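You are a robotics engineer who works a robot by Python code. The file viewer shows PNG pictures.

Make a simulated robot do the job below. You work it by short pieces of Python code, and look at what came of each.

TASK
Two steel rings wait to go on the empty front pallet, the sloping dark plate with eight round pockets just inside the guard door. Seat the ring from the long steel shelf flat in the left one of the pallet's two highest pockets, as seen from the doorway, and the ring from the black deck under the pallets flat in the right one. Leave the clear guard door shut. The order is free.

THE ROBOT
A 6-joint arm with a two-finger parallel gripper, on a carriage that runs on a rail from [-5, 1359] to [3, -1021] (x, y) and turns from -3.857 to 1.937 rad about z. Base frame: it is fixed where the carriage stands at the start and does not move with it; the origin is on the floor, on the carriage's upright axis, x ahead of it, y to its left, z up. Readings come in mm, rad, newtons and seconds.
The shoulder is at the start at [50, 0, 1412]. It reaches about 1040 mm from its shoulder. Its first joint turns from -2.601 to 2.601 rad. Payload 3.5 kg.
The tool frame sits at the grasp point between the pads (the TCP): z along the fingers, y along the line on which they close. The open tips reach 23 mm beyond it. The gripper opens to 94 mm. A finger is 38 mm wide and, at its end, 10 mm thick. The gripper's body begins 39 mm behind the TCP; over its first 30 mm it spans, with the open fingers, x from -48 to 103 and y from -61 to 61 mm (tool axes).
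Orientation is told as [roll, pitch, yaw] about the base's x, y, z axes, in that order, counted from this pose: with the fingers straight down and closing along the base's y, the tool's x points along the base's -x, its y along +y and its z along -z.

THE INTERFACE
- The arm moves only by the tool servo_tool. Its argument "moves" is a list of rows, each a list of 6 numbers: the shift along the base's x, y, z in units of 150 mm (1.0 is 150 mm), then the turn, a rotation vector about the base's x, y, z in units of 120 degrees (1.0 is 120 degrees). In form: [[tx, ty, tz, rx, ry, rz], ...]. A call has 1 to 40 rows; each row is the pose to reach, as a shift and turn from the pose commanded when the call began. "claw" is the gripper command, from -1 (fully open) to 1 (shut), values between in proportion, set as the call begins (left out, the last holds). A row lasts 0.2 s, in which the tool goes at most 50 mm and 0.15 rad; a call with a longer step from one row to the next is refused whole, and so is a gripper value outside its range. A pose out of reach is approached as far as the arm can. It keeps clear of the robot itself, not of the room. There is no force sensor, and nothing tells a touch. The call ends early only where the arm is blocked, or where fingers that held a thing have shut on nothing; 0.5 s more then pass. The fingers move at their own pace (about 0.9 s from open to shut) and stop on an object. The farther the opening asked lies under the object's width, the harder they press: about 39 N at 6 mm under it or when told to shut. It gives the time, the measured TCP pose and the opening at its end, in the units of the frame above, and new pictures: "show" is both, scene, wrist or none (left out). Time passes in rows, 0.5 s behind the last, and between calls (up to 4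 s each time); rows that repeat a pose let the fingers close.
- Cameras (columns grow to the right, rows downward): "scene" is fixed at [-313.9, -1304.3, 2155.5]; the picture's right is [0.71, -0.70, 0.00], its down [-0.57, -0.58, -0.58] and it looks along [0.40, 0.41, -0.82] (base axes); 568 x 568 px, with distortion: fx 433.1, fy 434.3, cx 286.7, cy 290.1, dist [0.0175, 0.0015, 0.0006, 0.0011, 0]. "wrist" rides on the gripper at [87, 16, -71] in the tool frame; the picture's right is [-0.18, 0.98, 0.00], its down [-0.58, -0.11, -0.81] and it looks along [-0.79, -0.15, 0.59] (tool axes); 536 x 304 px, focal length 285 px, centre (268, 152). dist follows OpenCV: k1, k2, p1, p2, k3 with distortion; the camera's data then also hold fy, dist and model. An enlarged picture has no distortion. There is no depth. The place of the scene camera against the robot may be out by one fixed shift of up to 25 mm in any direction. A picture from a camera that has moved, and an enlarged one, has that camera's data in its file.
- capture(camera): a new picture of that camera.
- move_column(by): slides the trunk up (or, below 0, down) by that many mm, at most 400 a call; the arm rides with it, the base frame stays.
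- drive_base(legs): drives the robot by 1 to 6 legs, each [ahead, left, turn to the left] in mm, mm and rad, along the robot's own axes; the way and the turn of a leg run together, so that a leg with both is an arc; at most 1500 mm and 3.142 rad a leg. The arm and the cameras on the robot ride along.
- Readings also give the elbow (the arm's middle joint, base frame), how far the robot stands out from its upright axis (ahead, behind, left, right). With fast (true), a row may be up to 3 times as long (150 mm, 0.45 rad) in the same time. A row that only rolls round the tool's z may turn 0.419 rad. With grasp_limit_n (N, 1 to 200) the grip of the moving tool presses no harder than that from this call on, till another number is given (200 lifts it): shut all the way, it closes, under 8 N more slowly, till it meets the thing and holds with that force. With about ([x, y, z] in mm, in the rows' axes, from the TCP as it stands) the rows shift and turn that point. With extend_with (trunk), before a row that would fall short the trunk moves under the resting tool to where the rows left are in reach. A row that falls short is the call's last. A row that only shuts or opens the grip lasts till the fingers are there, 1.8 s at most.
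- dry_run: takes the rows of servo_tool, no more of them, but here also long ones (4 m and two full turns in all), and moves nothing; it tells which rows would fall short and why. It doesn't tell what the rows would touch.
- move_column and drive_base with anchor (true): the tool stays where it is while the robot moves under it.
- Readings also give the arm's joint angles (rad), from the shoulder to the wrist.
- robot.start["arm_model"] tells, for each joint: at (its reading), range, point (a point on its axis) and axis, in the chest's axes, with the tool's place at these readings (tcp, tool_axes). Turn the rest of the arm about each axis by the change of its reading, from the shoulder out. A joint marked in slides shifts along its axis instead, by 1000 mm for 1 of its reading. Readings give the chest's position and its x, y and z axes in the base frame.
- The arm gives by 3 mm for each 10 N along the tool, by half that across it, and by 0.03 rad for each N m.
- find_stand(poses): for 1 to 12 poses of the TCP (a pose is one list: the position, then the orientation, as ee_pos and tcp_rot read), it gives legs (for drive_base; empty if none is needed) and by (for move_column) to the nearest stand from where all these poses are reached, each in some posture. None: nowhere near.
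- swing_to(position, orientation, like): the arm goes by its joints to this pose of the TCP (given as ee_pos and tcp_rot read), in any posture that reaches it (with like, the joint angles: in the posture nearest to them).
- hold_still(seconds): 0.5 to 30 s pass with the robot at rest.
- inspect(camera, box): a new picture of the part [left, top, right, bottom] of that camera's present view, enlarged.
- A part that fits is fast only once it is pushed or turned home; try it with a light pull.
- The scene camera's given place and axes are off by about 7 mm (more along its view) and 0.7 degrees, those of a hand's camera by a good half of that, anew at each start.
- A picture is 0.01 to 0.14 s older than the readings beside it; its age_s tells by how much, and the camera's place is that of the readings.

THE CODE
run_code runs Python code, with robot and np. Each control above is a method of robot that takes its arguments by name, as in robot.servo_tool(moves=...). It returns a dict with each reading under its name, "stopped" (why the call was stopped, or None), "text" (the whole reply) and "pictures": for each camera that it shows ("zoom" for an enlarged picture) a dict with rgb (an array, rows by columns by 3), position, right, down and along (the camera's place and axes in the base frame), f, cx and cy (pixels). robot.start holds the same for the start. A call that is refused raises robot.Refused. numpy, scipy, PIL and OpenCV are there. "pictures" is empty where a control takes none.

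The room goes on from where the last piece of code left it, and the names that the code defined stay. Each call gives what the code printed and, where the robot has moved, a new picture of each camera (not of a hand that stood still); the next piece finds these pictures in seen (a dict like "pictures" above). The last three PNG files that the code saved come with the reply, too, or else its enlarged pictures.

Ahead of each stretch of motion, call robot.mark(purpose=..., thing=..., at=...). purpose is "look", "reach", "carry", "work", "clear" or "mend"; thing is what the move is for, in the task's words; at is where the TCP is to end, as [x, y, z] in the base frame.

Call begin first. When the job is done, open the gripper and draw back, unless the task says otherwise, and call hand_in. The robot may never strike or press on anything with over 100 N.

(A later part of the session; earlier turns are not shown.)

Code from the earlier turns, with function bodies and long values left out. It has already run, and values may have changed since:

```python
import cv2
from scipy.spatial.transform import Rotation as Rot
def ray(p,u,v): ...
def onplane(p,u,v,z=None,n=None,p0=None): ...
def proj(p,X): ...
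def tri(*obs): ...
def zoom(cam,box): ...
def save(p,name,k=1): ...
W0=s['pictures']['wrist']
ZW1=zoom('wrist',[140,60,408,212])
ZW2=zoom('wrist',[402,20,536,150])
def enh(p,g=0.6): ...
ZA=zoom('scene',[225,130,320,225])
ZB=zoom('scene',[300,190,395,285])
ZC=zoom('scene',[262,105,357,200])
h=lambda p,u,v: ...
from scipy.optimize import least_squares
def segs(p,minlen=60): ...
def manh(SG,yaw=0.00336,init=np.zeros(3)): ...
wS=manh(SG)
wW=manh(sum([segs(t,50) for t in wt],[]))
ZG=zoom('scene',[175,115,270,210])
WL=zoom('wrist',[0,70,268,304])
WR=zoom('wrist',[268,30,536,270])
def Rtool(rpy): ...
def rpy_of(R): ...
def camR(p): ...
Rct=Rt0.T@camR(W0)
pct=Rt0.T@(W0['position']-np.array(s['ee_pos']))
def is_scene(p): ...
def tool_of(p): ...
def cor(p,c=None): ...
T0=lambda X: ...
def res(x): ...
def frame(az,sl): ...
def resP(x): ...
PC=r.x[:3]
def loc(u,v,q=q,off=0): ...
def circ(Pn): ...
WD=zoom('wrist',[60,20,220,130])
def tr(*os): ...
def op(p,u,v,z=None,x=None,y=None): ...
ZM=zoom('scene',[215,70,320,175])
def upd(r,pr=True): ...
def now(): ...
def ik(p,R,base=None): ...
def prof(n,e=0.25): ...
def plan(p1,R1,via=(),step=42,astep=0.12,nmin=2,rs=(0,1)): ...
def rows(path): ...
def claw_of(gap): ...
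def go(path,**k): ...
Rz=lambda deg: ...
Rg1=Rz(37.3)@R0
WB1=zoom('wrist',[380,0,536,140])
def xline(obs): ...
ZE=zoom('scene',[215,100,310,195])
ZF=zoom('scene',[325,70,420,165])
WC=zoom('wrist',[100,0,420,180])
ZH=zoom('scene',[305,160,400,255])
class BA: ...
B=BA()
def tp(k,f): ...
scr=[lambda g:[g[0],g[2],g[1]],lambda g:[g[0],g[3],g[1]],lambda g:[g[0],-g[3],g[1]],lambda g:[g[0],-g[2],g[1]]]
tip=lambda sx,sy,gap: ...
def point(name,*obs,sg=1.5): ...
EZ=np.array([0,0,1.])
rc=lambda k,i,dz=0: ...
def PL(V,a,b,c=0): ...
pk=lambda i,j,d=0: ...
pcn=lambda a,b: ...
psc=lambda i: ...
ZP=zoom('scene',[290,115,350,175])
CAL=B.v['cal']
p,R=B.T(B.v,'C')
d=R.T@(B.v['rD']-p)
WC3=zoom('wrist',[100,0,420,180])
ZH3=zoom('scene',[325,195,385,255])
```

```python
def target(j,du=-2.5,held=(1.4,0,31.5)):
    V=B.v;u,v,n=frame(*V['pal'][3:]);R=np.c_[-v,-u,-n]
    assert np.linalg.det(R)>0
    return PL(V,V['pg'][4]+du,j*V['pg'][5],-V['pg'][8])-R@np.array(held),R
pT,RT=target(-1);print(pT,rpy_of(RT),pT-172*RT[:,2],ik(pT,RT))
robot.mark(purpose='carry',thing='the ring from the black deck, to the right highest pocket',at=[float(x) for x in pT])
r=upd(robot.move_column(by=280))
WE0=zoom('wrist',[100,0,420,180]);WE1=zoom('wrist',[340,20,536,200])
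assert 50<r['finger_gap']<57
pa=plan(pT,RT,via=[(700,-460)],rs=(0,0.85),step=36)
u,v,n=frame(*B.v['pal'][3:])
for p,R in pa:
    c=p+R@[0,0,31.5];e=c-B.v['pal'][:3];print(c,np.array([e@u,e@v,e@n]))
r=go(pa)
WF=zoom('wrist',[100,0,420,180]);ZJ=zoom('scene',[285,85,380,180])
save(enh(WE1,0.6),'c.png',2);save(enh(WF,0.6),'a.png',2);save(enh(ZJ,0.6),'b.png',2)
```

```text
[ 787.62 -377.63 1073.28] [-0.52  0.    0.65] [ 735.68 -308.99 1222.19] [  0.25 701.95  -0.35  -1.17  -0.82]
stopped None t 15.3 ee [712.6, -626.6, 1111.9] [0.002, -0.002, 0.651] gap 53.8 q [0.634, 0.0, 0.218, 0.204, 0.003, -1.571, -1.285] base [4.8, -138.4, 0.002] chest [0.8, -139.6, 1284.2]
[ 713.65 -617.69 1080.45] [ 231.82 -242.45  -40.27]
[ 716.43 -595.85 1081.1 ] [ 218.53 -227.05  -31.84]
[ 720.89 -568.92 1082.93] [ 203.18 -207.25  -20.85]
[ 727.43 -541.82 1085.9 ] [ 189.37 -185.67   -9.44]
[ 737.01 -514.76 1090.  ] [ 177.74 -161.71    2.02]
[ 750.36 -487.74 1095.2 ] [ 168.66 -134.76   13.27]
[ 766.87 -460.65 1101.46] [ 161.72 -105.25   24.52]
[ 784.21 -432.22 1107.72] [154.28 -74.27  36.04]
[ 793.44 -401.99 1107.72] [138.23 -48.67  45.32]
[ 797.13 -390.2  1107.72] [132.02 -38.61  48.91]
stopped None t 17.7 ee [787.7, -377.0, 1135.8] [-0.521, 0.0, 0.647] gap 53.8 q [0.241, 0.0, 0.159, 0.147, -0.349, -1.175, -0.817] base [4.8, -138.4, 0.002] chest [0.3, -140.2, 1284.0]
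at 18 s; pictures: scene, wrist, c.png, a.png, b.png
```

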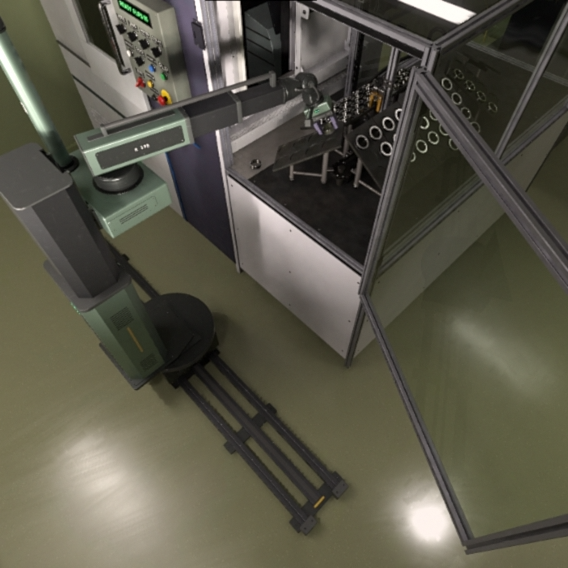

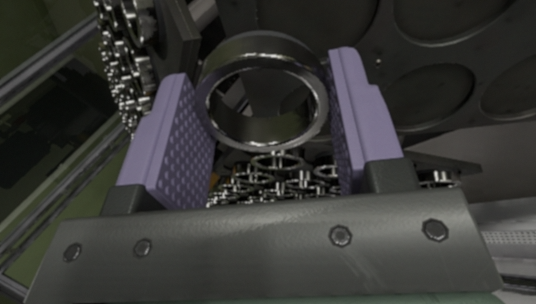

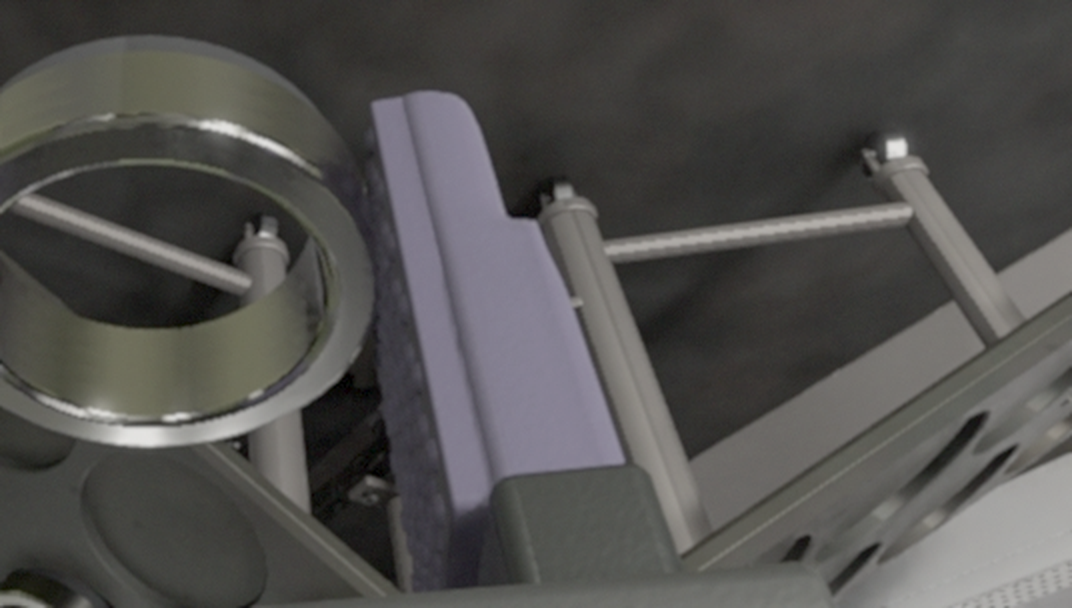

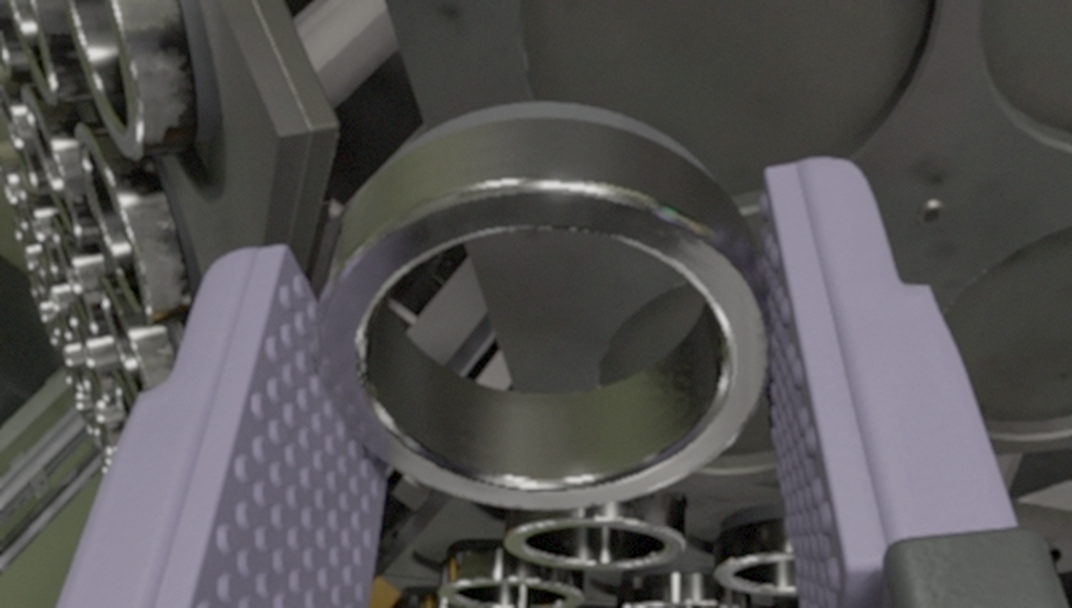

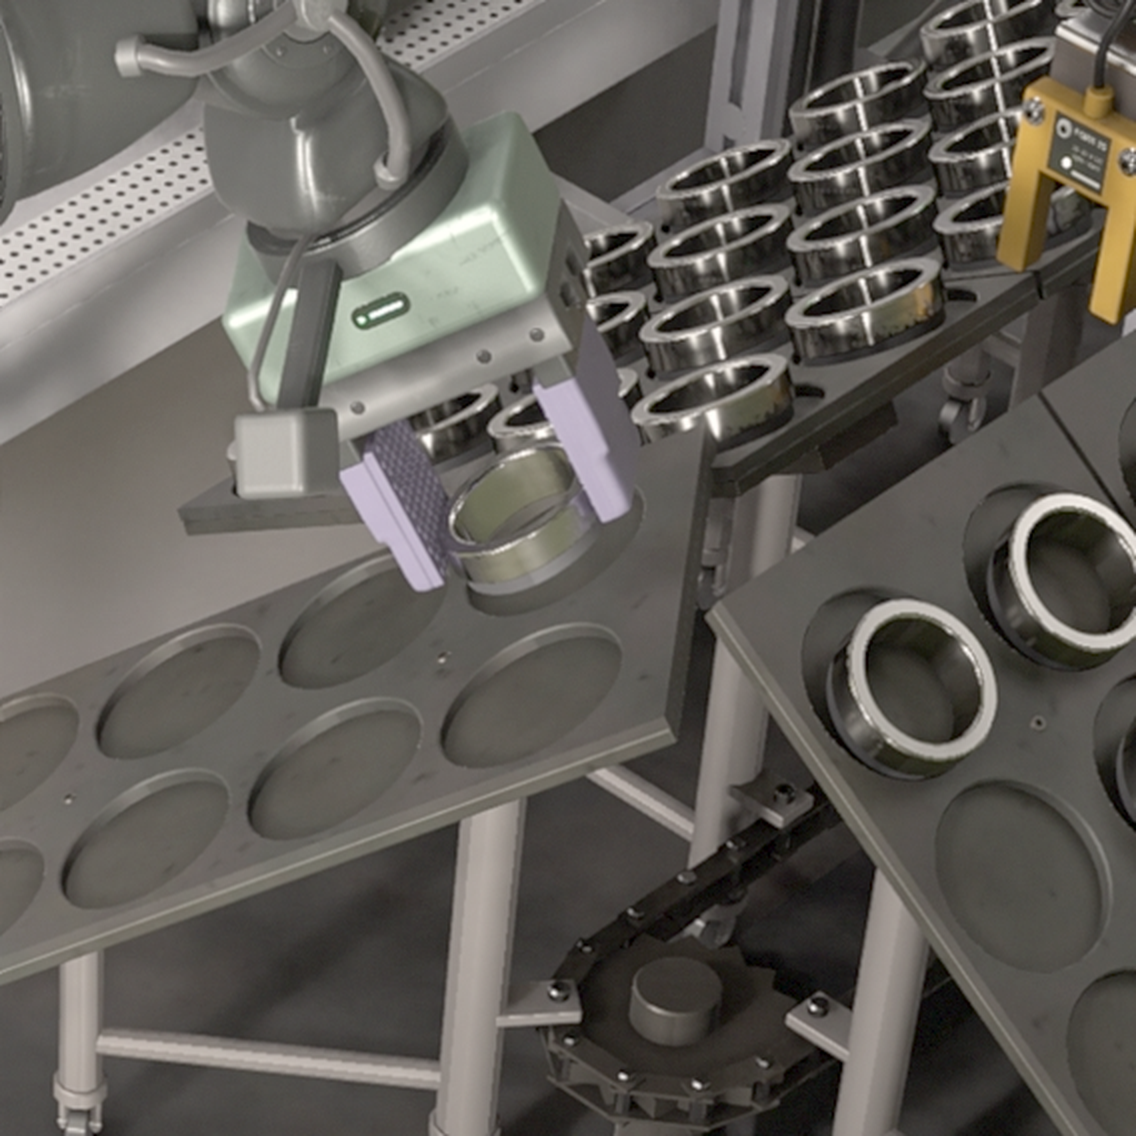

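```python
WF2=zoom('wrist',[290,0,536,140]);WF3=zoom('wrist',[400,110,536,290])
B.wpose('F',WF);B.wpose('C3',WC3)
for f,a,b in zip(scr,[None,(358,408),(484,356),(536,335)],[(362,482),(448,492),(658,515),(745,525)]):
    if a: B.pt('gsF',tp('F',f),ZJ,None,a,1.5)
    B.pt('gsC3',tp('C3',f),ZH3,None,b,2)
B.pt('psbF',psc(1),WF,'F',(931,211),3)
B.cir('p0RF',pk(0,-1),WF,'F',[(525,60),(937,10),(915,80),(870,140),(745,212)],3)
B.cir('p1RF',pk(1,-1),WF,'F',[(979,10),(1005,105),(1060,148)],3)
B.cir('p0LF',pk(0,1),WF,'F',[(600,370),(640,312),(740,473)],3)
B.cir('p1LF',pk(1,1),WF,'F',[(1000,264),(1020,440)],3)
B.var('h1',[1.4,0,13.4]);B.var('rb',[26.5,18])
def hc(k,key,which):
    def f(V):
        p,R=B.T(V,k);dz={'o':0,'i':0,'bo':V['rb'][1],'bi':V['rb'][1]}[which];rad={'o':V['ring'][0],'i':V['ring'][1],'bo':V['rb'][0],'bi':V['ring'][1]-0.7}[which]
        return p+R@(V[key]+[0,0,dz]),R[:,2],rad
    return f
for pic,k in((WC3,'C3'),(WF,'F')):
    B.cir('ho',hc(k,'h1','o'),pic,k,[(315,340),(768,360),(540,180),(555,510)],3)
    B.cir('hi',hc(k,'h1','i'),pic,k,[(356,355),(733,355),(540,227),(550,490)],3)
B.cir('hbo',hc('F','h1','bo'),WF,'F',[(542,100)],2);B.cir('hbi',hc('F','h1','bi'),WF,'F',[(545,393),(450,366),(660,362)],3)
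B.cir('hso',hc('F','h1','o'),ZJ,None,[(447,525),(545,443),(490,556)],2);B.cir('hsb',hc('F','h1','bo'),ZJ,None,[(502,595),(555,577)],2)
B.cir('hsb3',hc('C3','h1','bo'),ZH3,None,[(522,760)],2);B.cir('hso3',hc('C3','h1','o'),ZH3,None,[(528,714),(651,630)],2)
B.solve(['cal','ring','rb','h1','rD','rS','screw3','pal','pg','PF']);CAL=B.v['cal'];print(np.degrees(B.v['pal'][3:]))
def where(k,key,j):
    V=B.v;p,R=B.T(V,k);u,v,n=frame(*V['pal'][3:]);e=p+R@(V[key]+[0,0,V['rb'][1]])-PL(V,V['pg'][4],j*V['pg'][5],-V['pg'][8])
    dz=(e@n)/n[2];print('ring bottom rel pocket floor u,v,n',np.array([e@u,e@v,e@n]),'drop',round(dz,1),'lands at u',round(e@u-dz*u[2],1),'tilt',np.degrees([R[:,2]@u,R[:,2]@v]))
where('F','h1',-1)
def overlay(pic,k,circs,g=0.55):
    im=cv2.resize(enh(pic,g),None,fx=2,fy=2,interpolation=cv2.INTER_CUBIC);q=B.cam(B.v,pic,k)
    for f in circs:
        c,n,R=f(B.v);a=np.cross(n,[1,0.1,0]);a/=np.linalg.norm(a);b=np.cross(n,a);t=np.linspace(0,6.283,40)
        for U in proj(q,c+R*(np.outer(np.cos(t),a)+np.outer(np.sin(t),b)))*2:
            if np.abs(U).max()<5000: cv2.circle(im,(int(U[0]),int(U[1])),1,(255,0,0),-1)
    return im
allpk=[pk(i,j) for i in range(4) for j in(-1,1)]
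save(overlay(WF2,'F',allpk),'a.png');save(enh(WF3,0.7),'b.png',2)
```

```text
cost 54.1 n 312 big: [('hso', [3.5, 3.3, -0.8])]
cal [ -1.78  -2.61 -24.13  -0.01   0.01   0.01  -2.71   1.55   2.91   0.
  -0.01  -0.  ] +- [1.76 1.55 2.04 0.   0.   0.   0.6  0.15 0.62 0.   0.   0.  ]
ring [27.69 22.56 14.56] +- [0.2  0.2  0.73]
rb [26.   17.24] +- [0.44 0.48]
h1 [ 1.24 -0.35 13.22] +- [0.8  0.22 0.83]
rD [ 711.7  -627.22  819.04] +- [0.97 0.65 1.19]
rS [690.13 -52.32 816.88] +- [4.11 4.79 5.13]
screw3 [ 618.75 -526.93  801.94] +- [1.31 0.95 1.7 ]
pal [ 775.48 -293.56  998.23   -0.92    0.52] +- [0.98 0.95 1.06 0.   0.  ]
pg [154.93  77.6  -79.02  66.7  103.84  40.15  72.99  33.     4.51] +- [0.68 1.06 0.91 0.8  0.68 0.17 0.18 0.1  0.31]
PF [-0.36 -0.82 -0.79 -0.   -0.   -0.  ] +- [0.66 0.66 0.7  0.   0.   0.  ]
[-52.86  30.01]
ring bottom rel pocket floor u,v,n [28.79 -1.02 56.92] drop 65.7 lands at u -4.1 tilt [-0.01  0.02]
at 18 s; pictures: a.png, b.png
```

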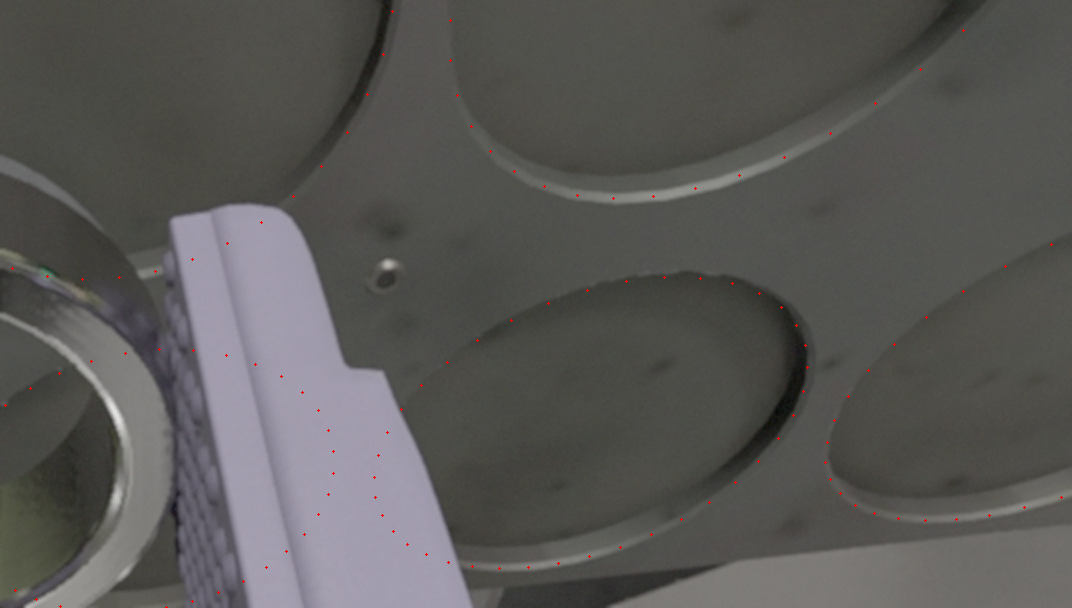

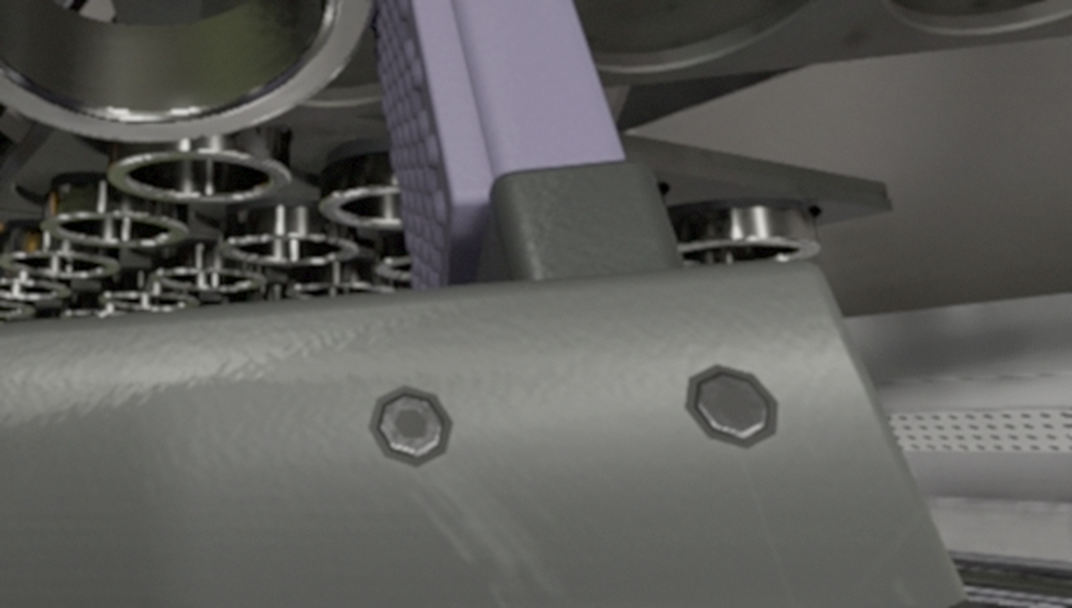

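```python
robot.mark(purpose='carry',thing='the ring from the black deck, to the right highest pocket',at=[788,-377,1071])
r=upd(robot.move_column(by=-63))
WG=zoom('wrist',[100,0,420,180]);WG2=zoom('wrist',[290,0,536,200]);ZN=zoom('scene',[300,110,360,170])
B.wpose('G',WG)
save(overlay(WG,'G',allpk+[hc('G','h1','o')]),'a.png');save(overlay(WG2,'G',allpk),'b.png');save(enh(ZN,0.55),'c.png',2)
where('G','h1',-1)
```

```text
stopped None t 18.7 ee [788.5, -377.4, 1070.9] [-0.521, 0.0, 0.647] gap 53.8 q [0.241, 0.0, 0.159, 0.148, -0.347, -1.175, -0.817] base [4.8, -138.4, 0.002] chest [0.9, -140.6, 1220.8]
ring bottom rel pocket floor u,v,n [-3.66 -1.49  0.23] drop 0.3 lands at u -3.8 tilt [-0.08  0.06]
at 19 s; pictures: scene, wrist, a.png, b.png, c.png
```

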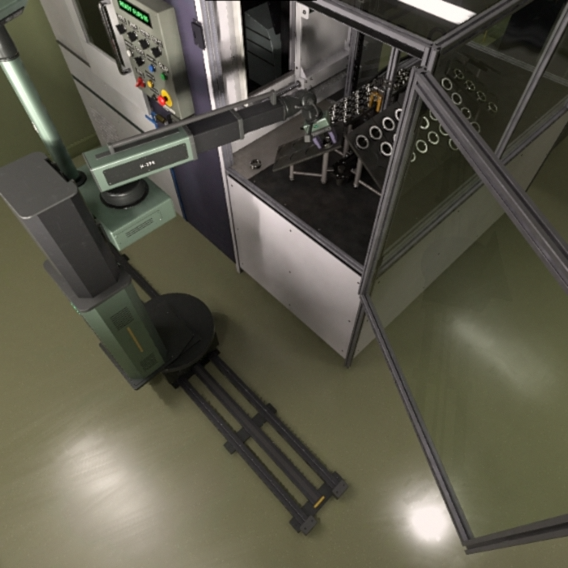

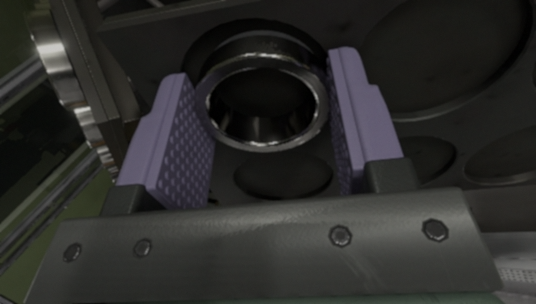

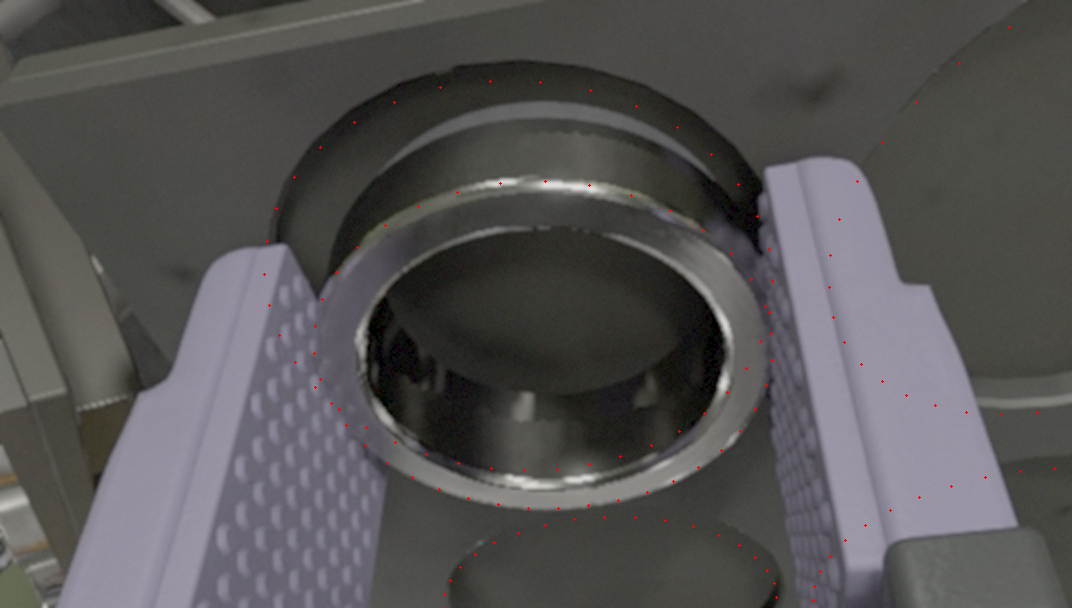

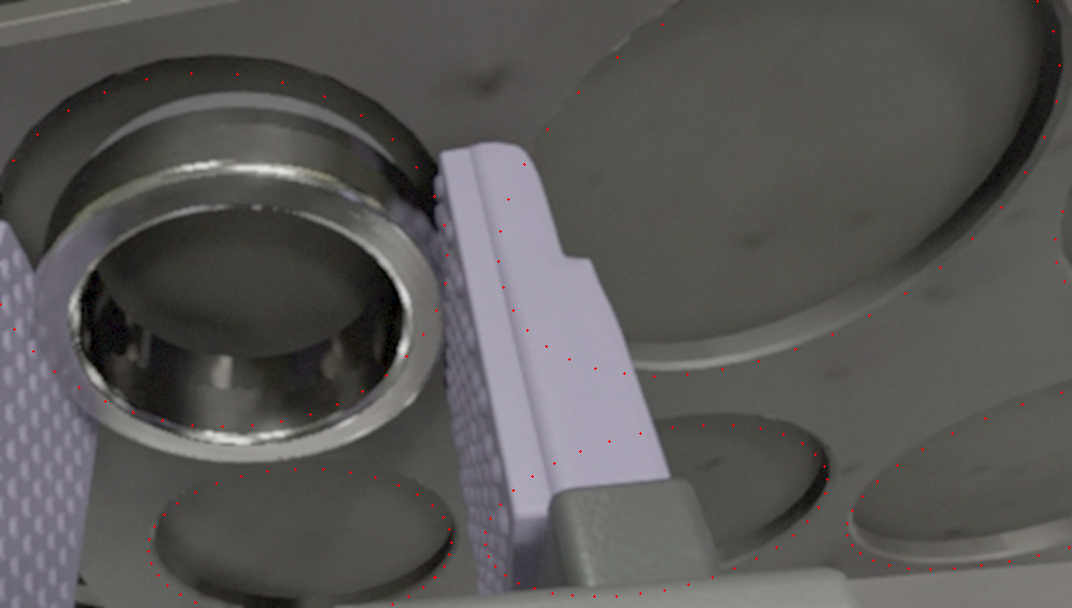

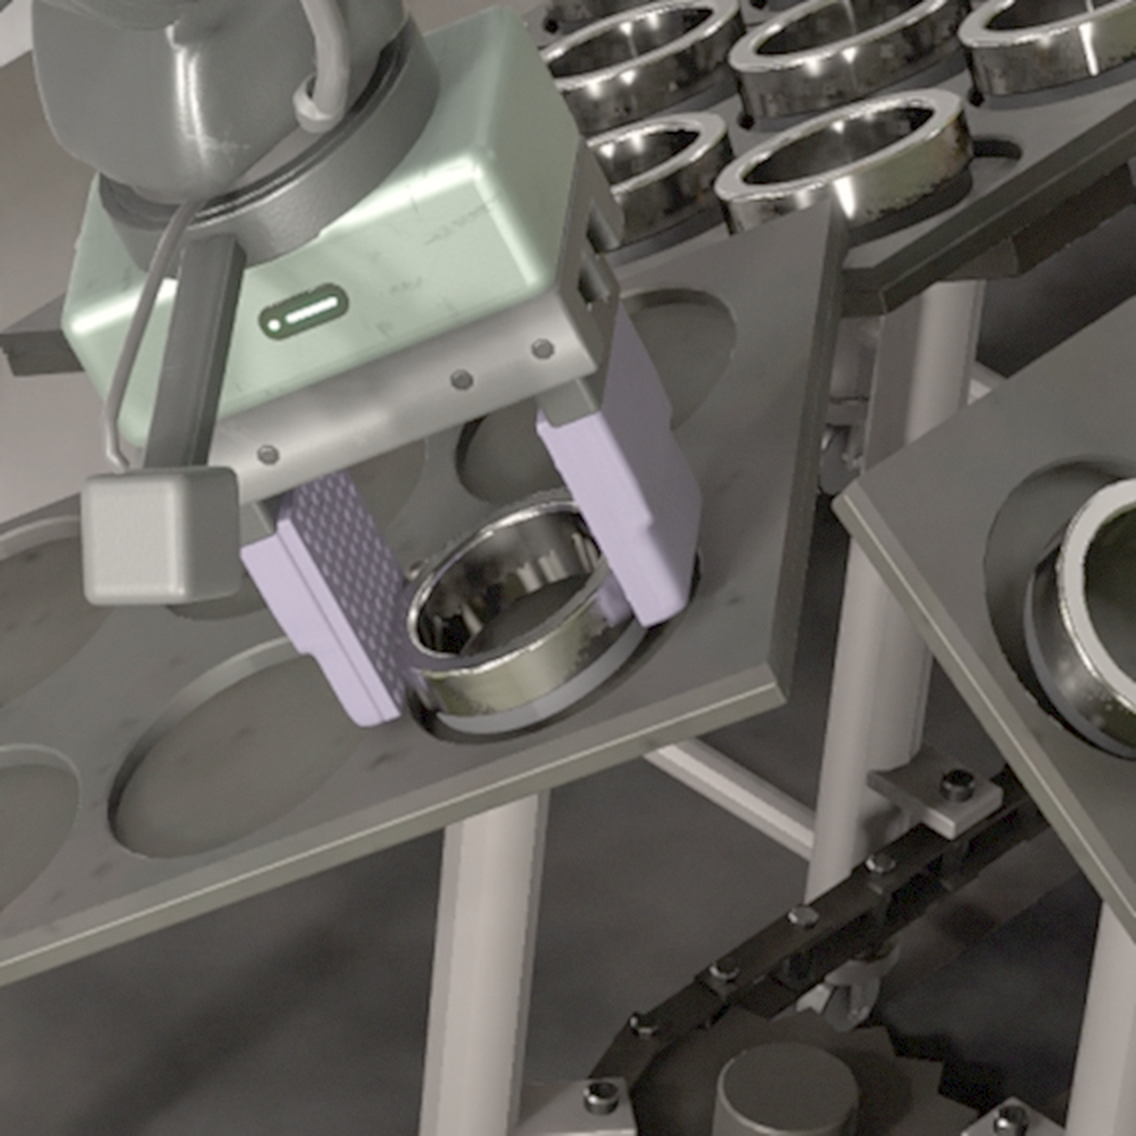

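```python
for f,a in zip(scr,[None,(267,455),(462,379),(542,348)]):
    if a: B.pt('gsG',tp('G',f),ZN,None,a,2)
B.cir('p0RG',pk(0,-1),WG,'G',[(270,235),(330,128),(520,60),(680,104),(750,165)],3)
B.cir('p0LG',pk(0,1),WG2,'G',[(152,540),(457,530),(300,464)],3)
B.cir('p1RG',pk(1,-1),WG2,'G',[(620,45),(670,370),(830,329),(980,222)],3)
B.cir('p1LG',pk(1,1),WG2,'G',[(735,413),(833,463)],3)
B.cir('p2LG',pk(2,1),WG2,'G',[(848,522),(930,562)],3)
B.cir('hsoG',hc('G','h1','o'),ZN,None,[(400,628),(465,672),(560,492)],3);B.cir('hsbG',hc('G','h1','bo'),ZN,None,[(485,733),(585,695)],3)
B.solve(['cal','ring','rb','h1','rS','pal','pg','PG','PF']);CAL=B.v['cal'];where('G','h1',-1)
print(*tr((ZP,186,241),(WF3,885,184)))
print('gutter low',*xline([(ZM,250,862),(ZM,1136,353),(WB1,1070,396),(WB1,724,606),(WF3,850,316),(WF3,1070,293)]))
```

```text
cost 65.1 n 345 big: [('hso', [3.4, 3.2, -0.8])]
cal [ -0.92  -1.93 -25.46  -0.01   0.01   0.01  -2.97   1.5    3.12   0.
  -0.01  -0.  ] +- [1.74 1.53 1.98 0.   0.   0.   0.59 0.15 0.61 0.   0.   0.  ]
ring [27.56 22.46 14.61] +- [0.19 0.19 0.75]
rb [26.   16.95] +- [0.45 0.48]
h1 [ 1.22 -0.42 13.33] +- [0.74 0.2  0.77]
rS [689.62 -53.31 817.18] +- [4.09 4.77 5.12]
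pal [ 775.37 -293.73  997.77   -0.92    0.52] +- [0.84 0.78 0.94 0.   0.  ]
pg [154.85  77.52 -78.99  66.68 103.74  40.14  72.91  33.03   4.56] +- [0.68 1.07 0.9  0.8  0.68 0.15 0.17 0.09 0.3 ]
PG [ 0.6   0.44  1.43 -0.    0.   -0.  ] +- [0.59 0.53 0.67 0.   0.   0.  ]
PF [-0.55 -0.89 -1.3  -0.   -0.   -0.  ] +- [0.61 0.55 0.71 0.   0.   0.  ]
ring bottom rel pocket floor u,v,n [-2.56 -0.53  2.06] drop 2.4 lands at u -3.7 tilt [-0.06  0.03]
[ 905.21 -124.36  927.89] [3.9, 3.9]
gutter low [ 33.67 851.07] [ 1.67 -2.94 -1.19 -0.16  0.87  1.73]
at 19 s; pictures: none, as the robot has not moved
```

```python
r=upd(robot.move_column(by=-2.5))
WH0=zoom('wrist',[100,0,420,180])
robot.mark(purpose='clear',thing='the ring from the black deck, now in the right highest pocket',at=[788,-377,1115])
r=upd(robot.servo_tool(moves=[[0,0,0,0,0,0]],claw=claw_of(78)))
WH=zoom('wrist',[100,0,420,180]);ZO=zoom('scene',[300,110,360,170])
save(enh(WH0,0.55),'a.png',2);save(enh(WH,0.55),'b.png',2);save(enh(ZO,0.55),'c.png',2)
```

```text
stopped None t 19.3 ee [788.6, -376.7, 1070.1] [-0.519, 0.0, 0.647] gap 53.8 q [0.241, 0.0, 0.159, 0.148, -0.347, -1.175, -0.817] base [4.8, -138.4, 0.002] chest [-0.2, -139.4, 1218.2]
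stopped None t 20.1 ee [788.5, -376.7, 1070.3] [-0.519, 0.0, 0.647] gap 77.8 q [0.241, 0.0, 0.161, 0.148, -0.346, -1.175, -0.819] base [4.8, -138.4, 0.002] chest [-0.3, -139.4, 1218.4]
at 20 s; pictures: scene, wrist, a.png, b.png, c.png
```

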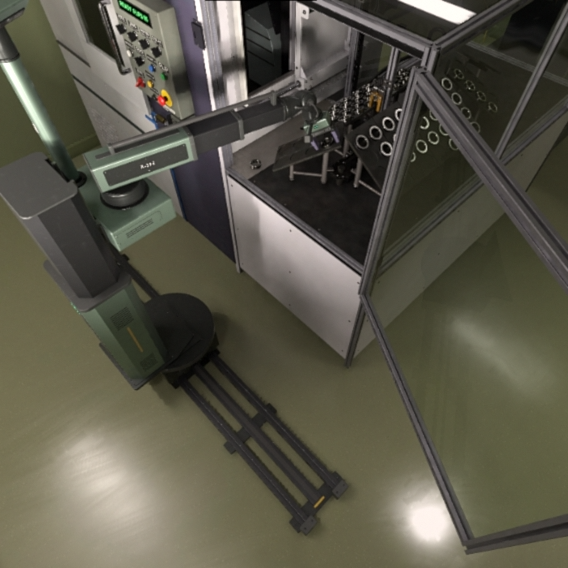

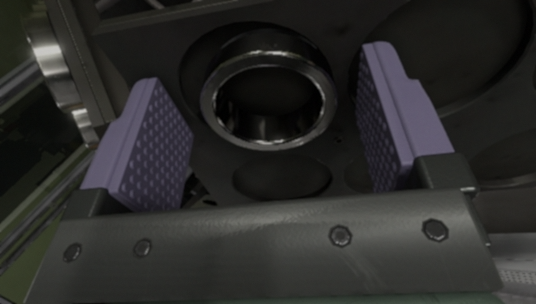

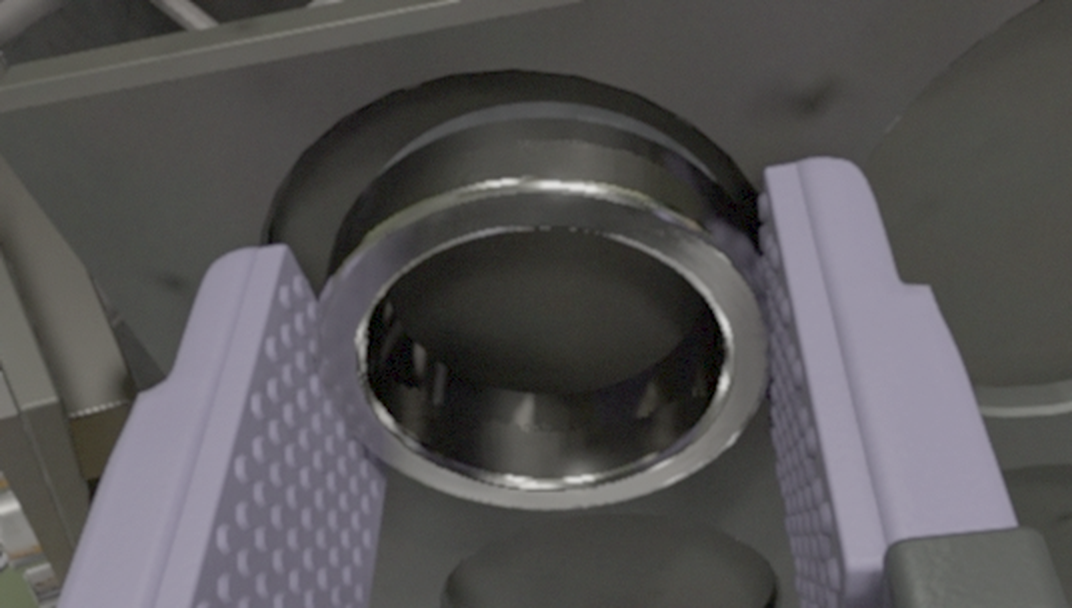

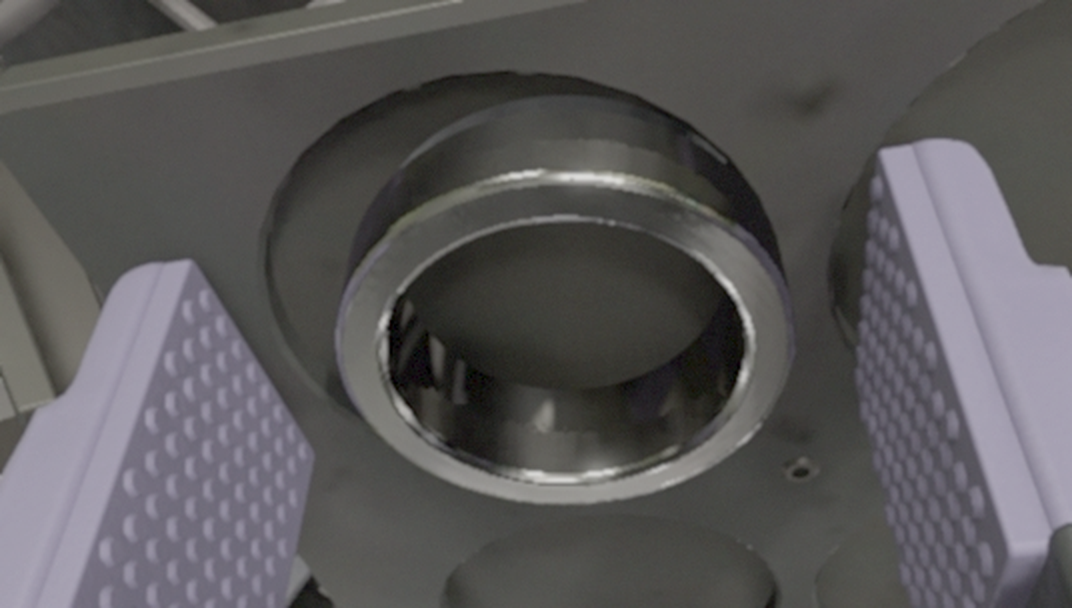

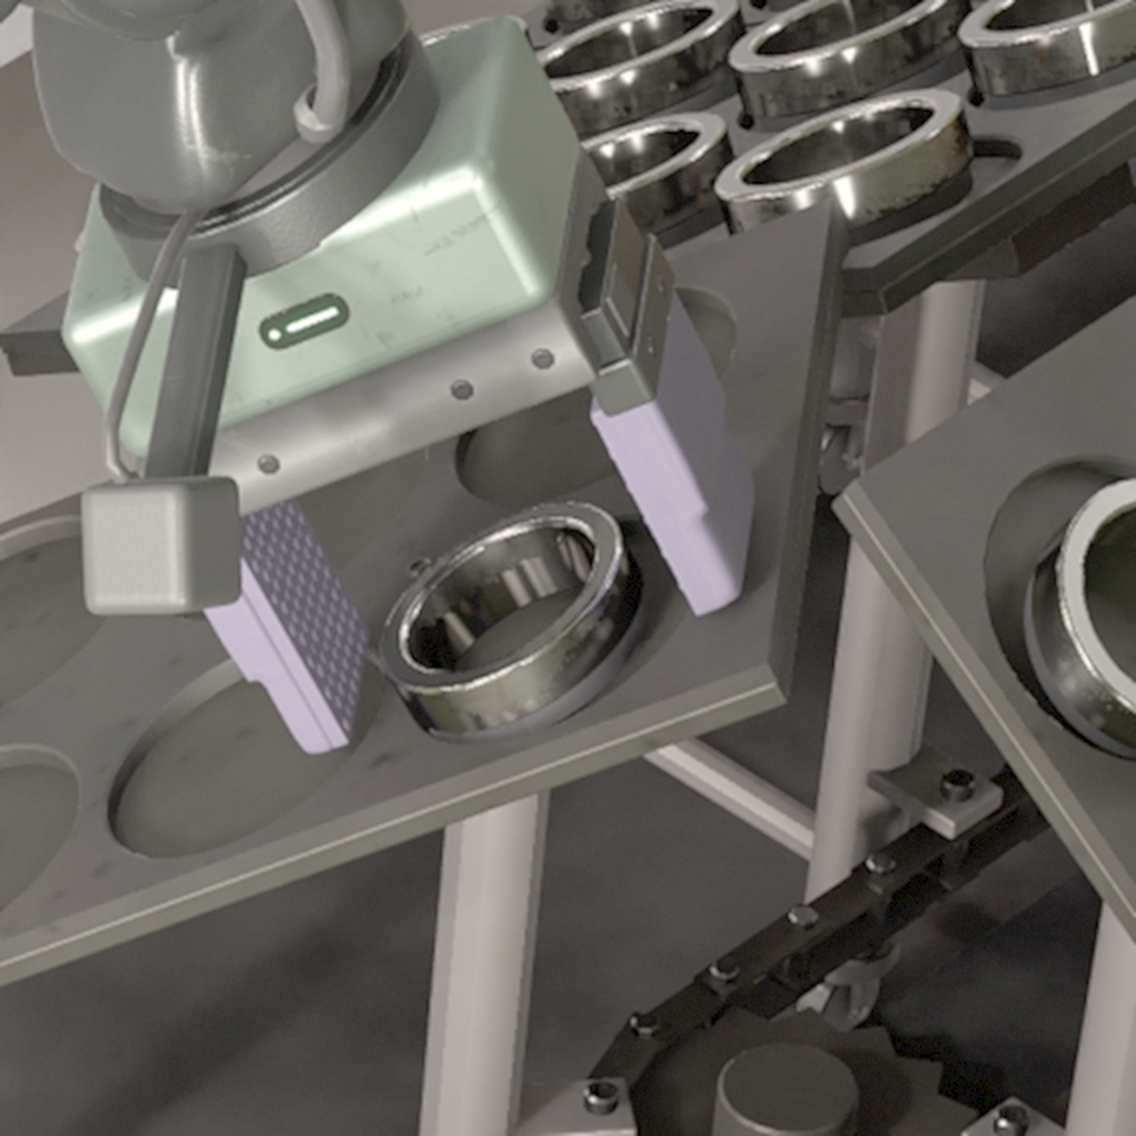

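```python
robot.mark(purpose='clear',thing='the ring from the black deck, now in the right highest pocket',at=[788,-377,1098])
r=upd(robot.move_column(by=28))
WI=zoom('wrist',[100,0,420,180])
robot.mark(purpose='reach',thing='the ring on the long steel shelf',at=[689,-54,832])
pa=plan([689,-54],Rg1,rs=(0.15,1))
V=B.v;u,v,n=frame(*V['pal'][3:])
print([round(min((p+R@[a,b,23]-V['pal'][:3])@n for a in(-19,19) for b in(-50,50))) for p,R in pa])
r=go(pa)
WJ=zoom('wrist',[0,0,536,304]);ZQ=zoom('scene',[200,60,360,220])
save(enh(WJ,0.8),'a.png',2);save(enh(ZQ,0.7),'b.png',2)
```

```text
stopped None t 20.9 ee [788.7, -377.4, 1098.1] [-0.519, 0.0, 0.647] gap 77.8 q [0.241, 0.0, 0.159, 0.147, -0.347, -1.175, -0.819] base [4.8, -138.4, 0.002] chest [0.3, -138.5, 1247.4]
[30, 40, 50, 61, 73, 85, 98, 113, 127, 139, 144]
stopped None t 23.6 ee [688.8, -52.4, 1074.6] [-0.005, 0.001, 0.657] gap 77.8 q [-0.136, 0.0, 0.127, 0.117, -0.005, -1.569, -0.52] base [4.8, -138.4, 0.002] chest [0.2, -140.8, 1246.1]
at 24 s; pictures: scene, wrist, a.png, b.png
```

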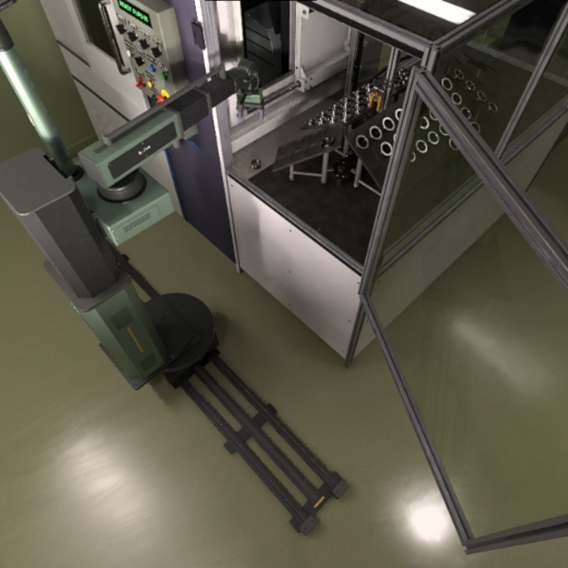

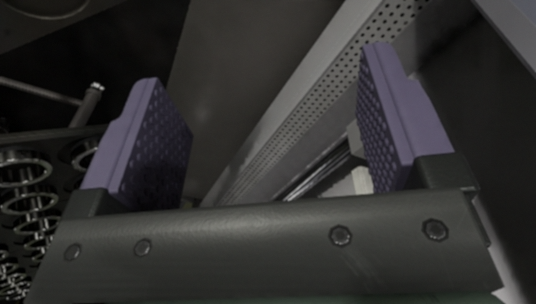

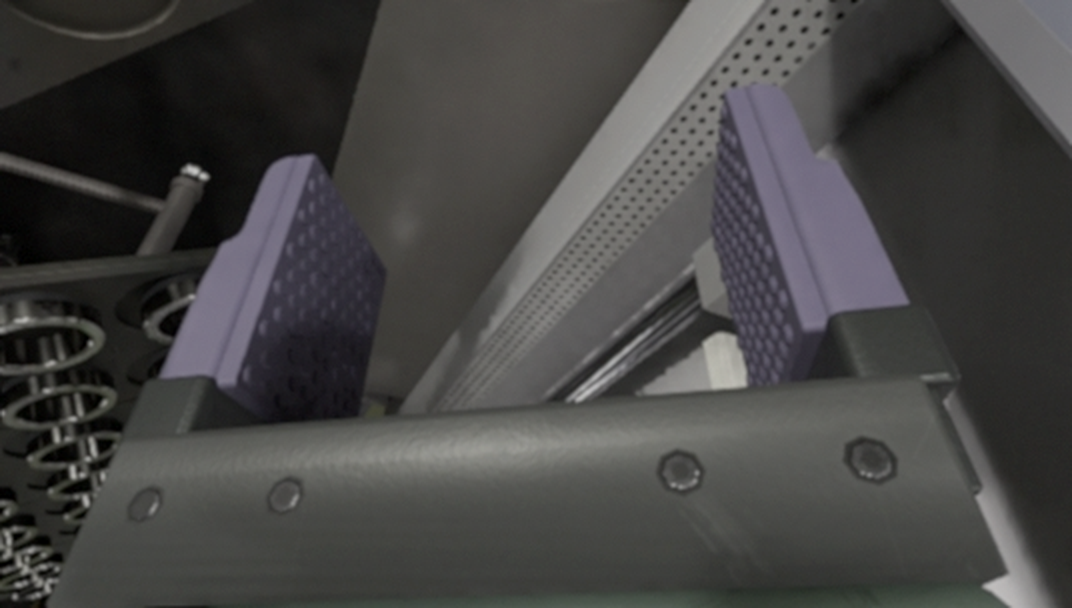

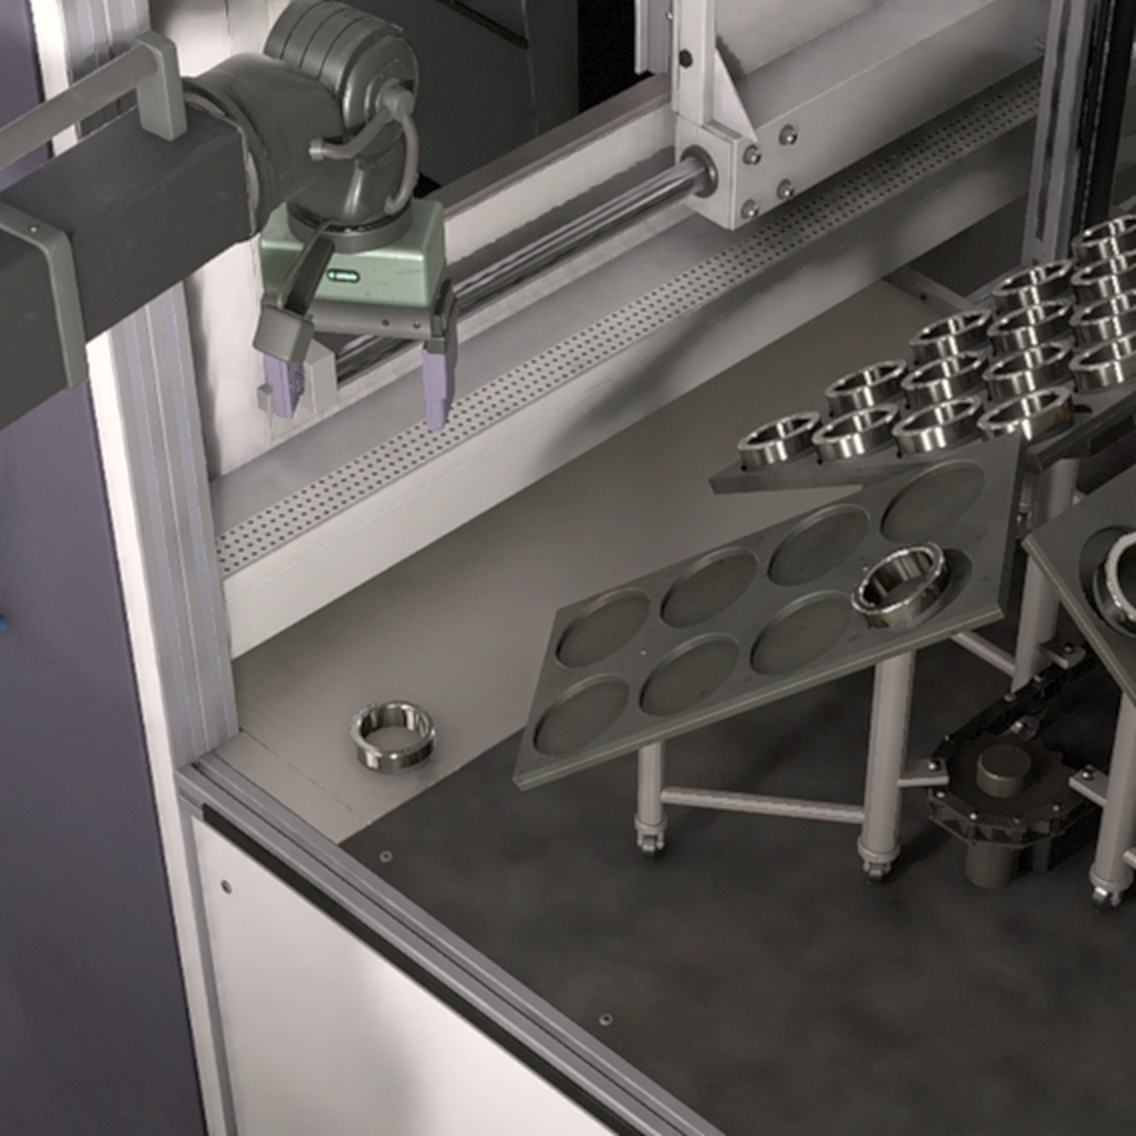

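```python
a=xline([(ZM,250,862),(ZM,1136,353),(WJ,690,0),(WJ,520,240)]);b=xline([(ZM,258,728),(ZM,1136,215),(WJ,765,0),(WJ,600,200)]);c=xline([(ZE,390,945),(ZE,700,750),(WJ,381,0),(WJ,335,170)])
print(a,b,c)
assert a[0][0]>25 and b[0][0]>25
robot.mark(purpose='reach',thing='the ring on the long steel shelf',at=[689,-54,832])
r=upd(robot.move_column(by=-222))
WK=zoom('wrist',[100,0,420,180]);ZR=zoom('scene',[225,125,285,185])
save(enh(WK,0.7),'a.png',2);save(enh(ZR,0.7),'b.png',2)
```

```text
(array([ 51.43, 833.2 ]), array([ 2.33, -2.34, -0.44,  0.46])) (array([ 45.32, 905.47]), array([-1.72,  1.71,  0.27, -0.26])) (array([-96.29, 801.18]), array([ 0.03, -0.03, -0.68,  0.68]))
stopped None t 26.4 ee [688.7, -54.1, 851.4] [-0.005, 0.001, 0.657] gap 77.8 q [-0.136, 0.0, 0.127, 0.117, -0.003, -1.569, -0.52] base [4.8, -138.4, 0.002] chest [0.5, -140.6, 1024.8]
at 26 s; pictures: scene, wrist, a.png, b.png
```

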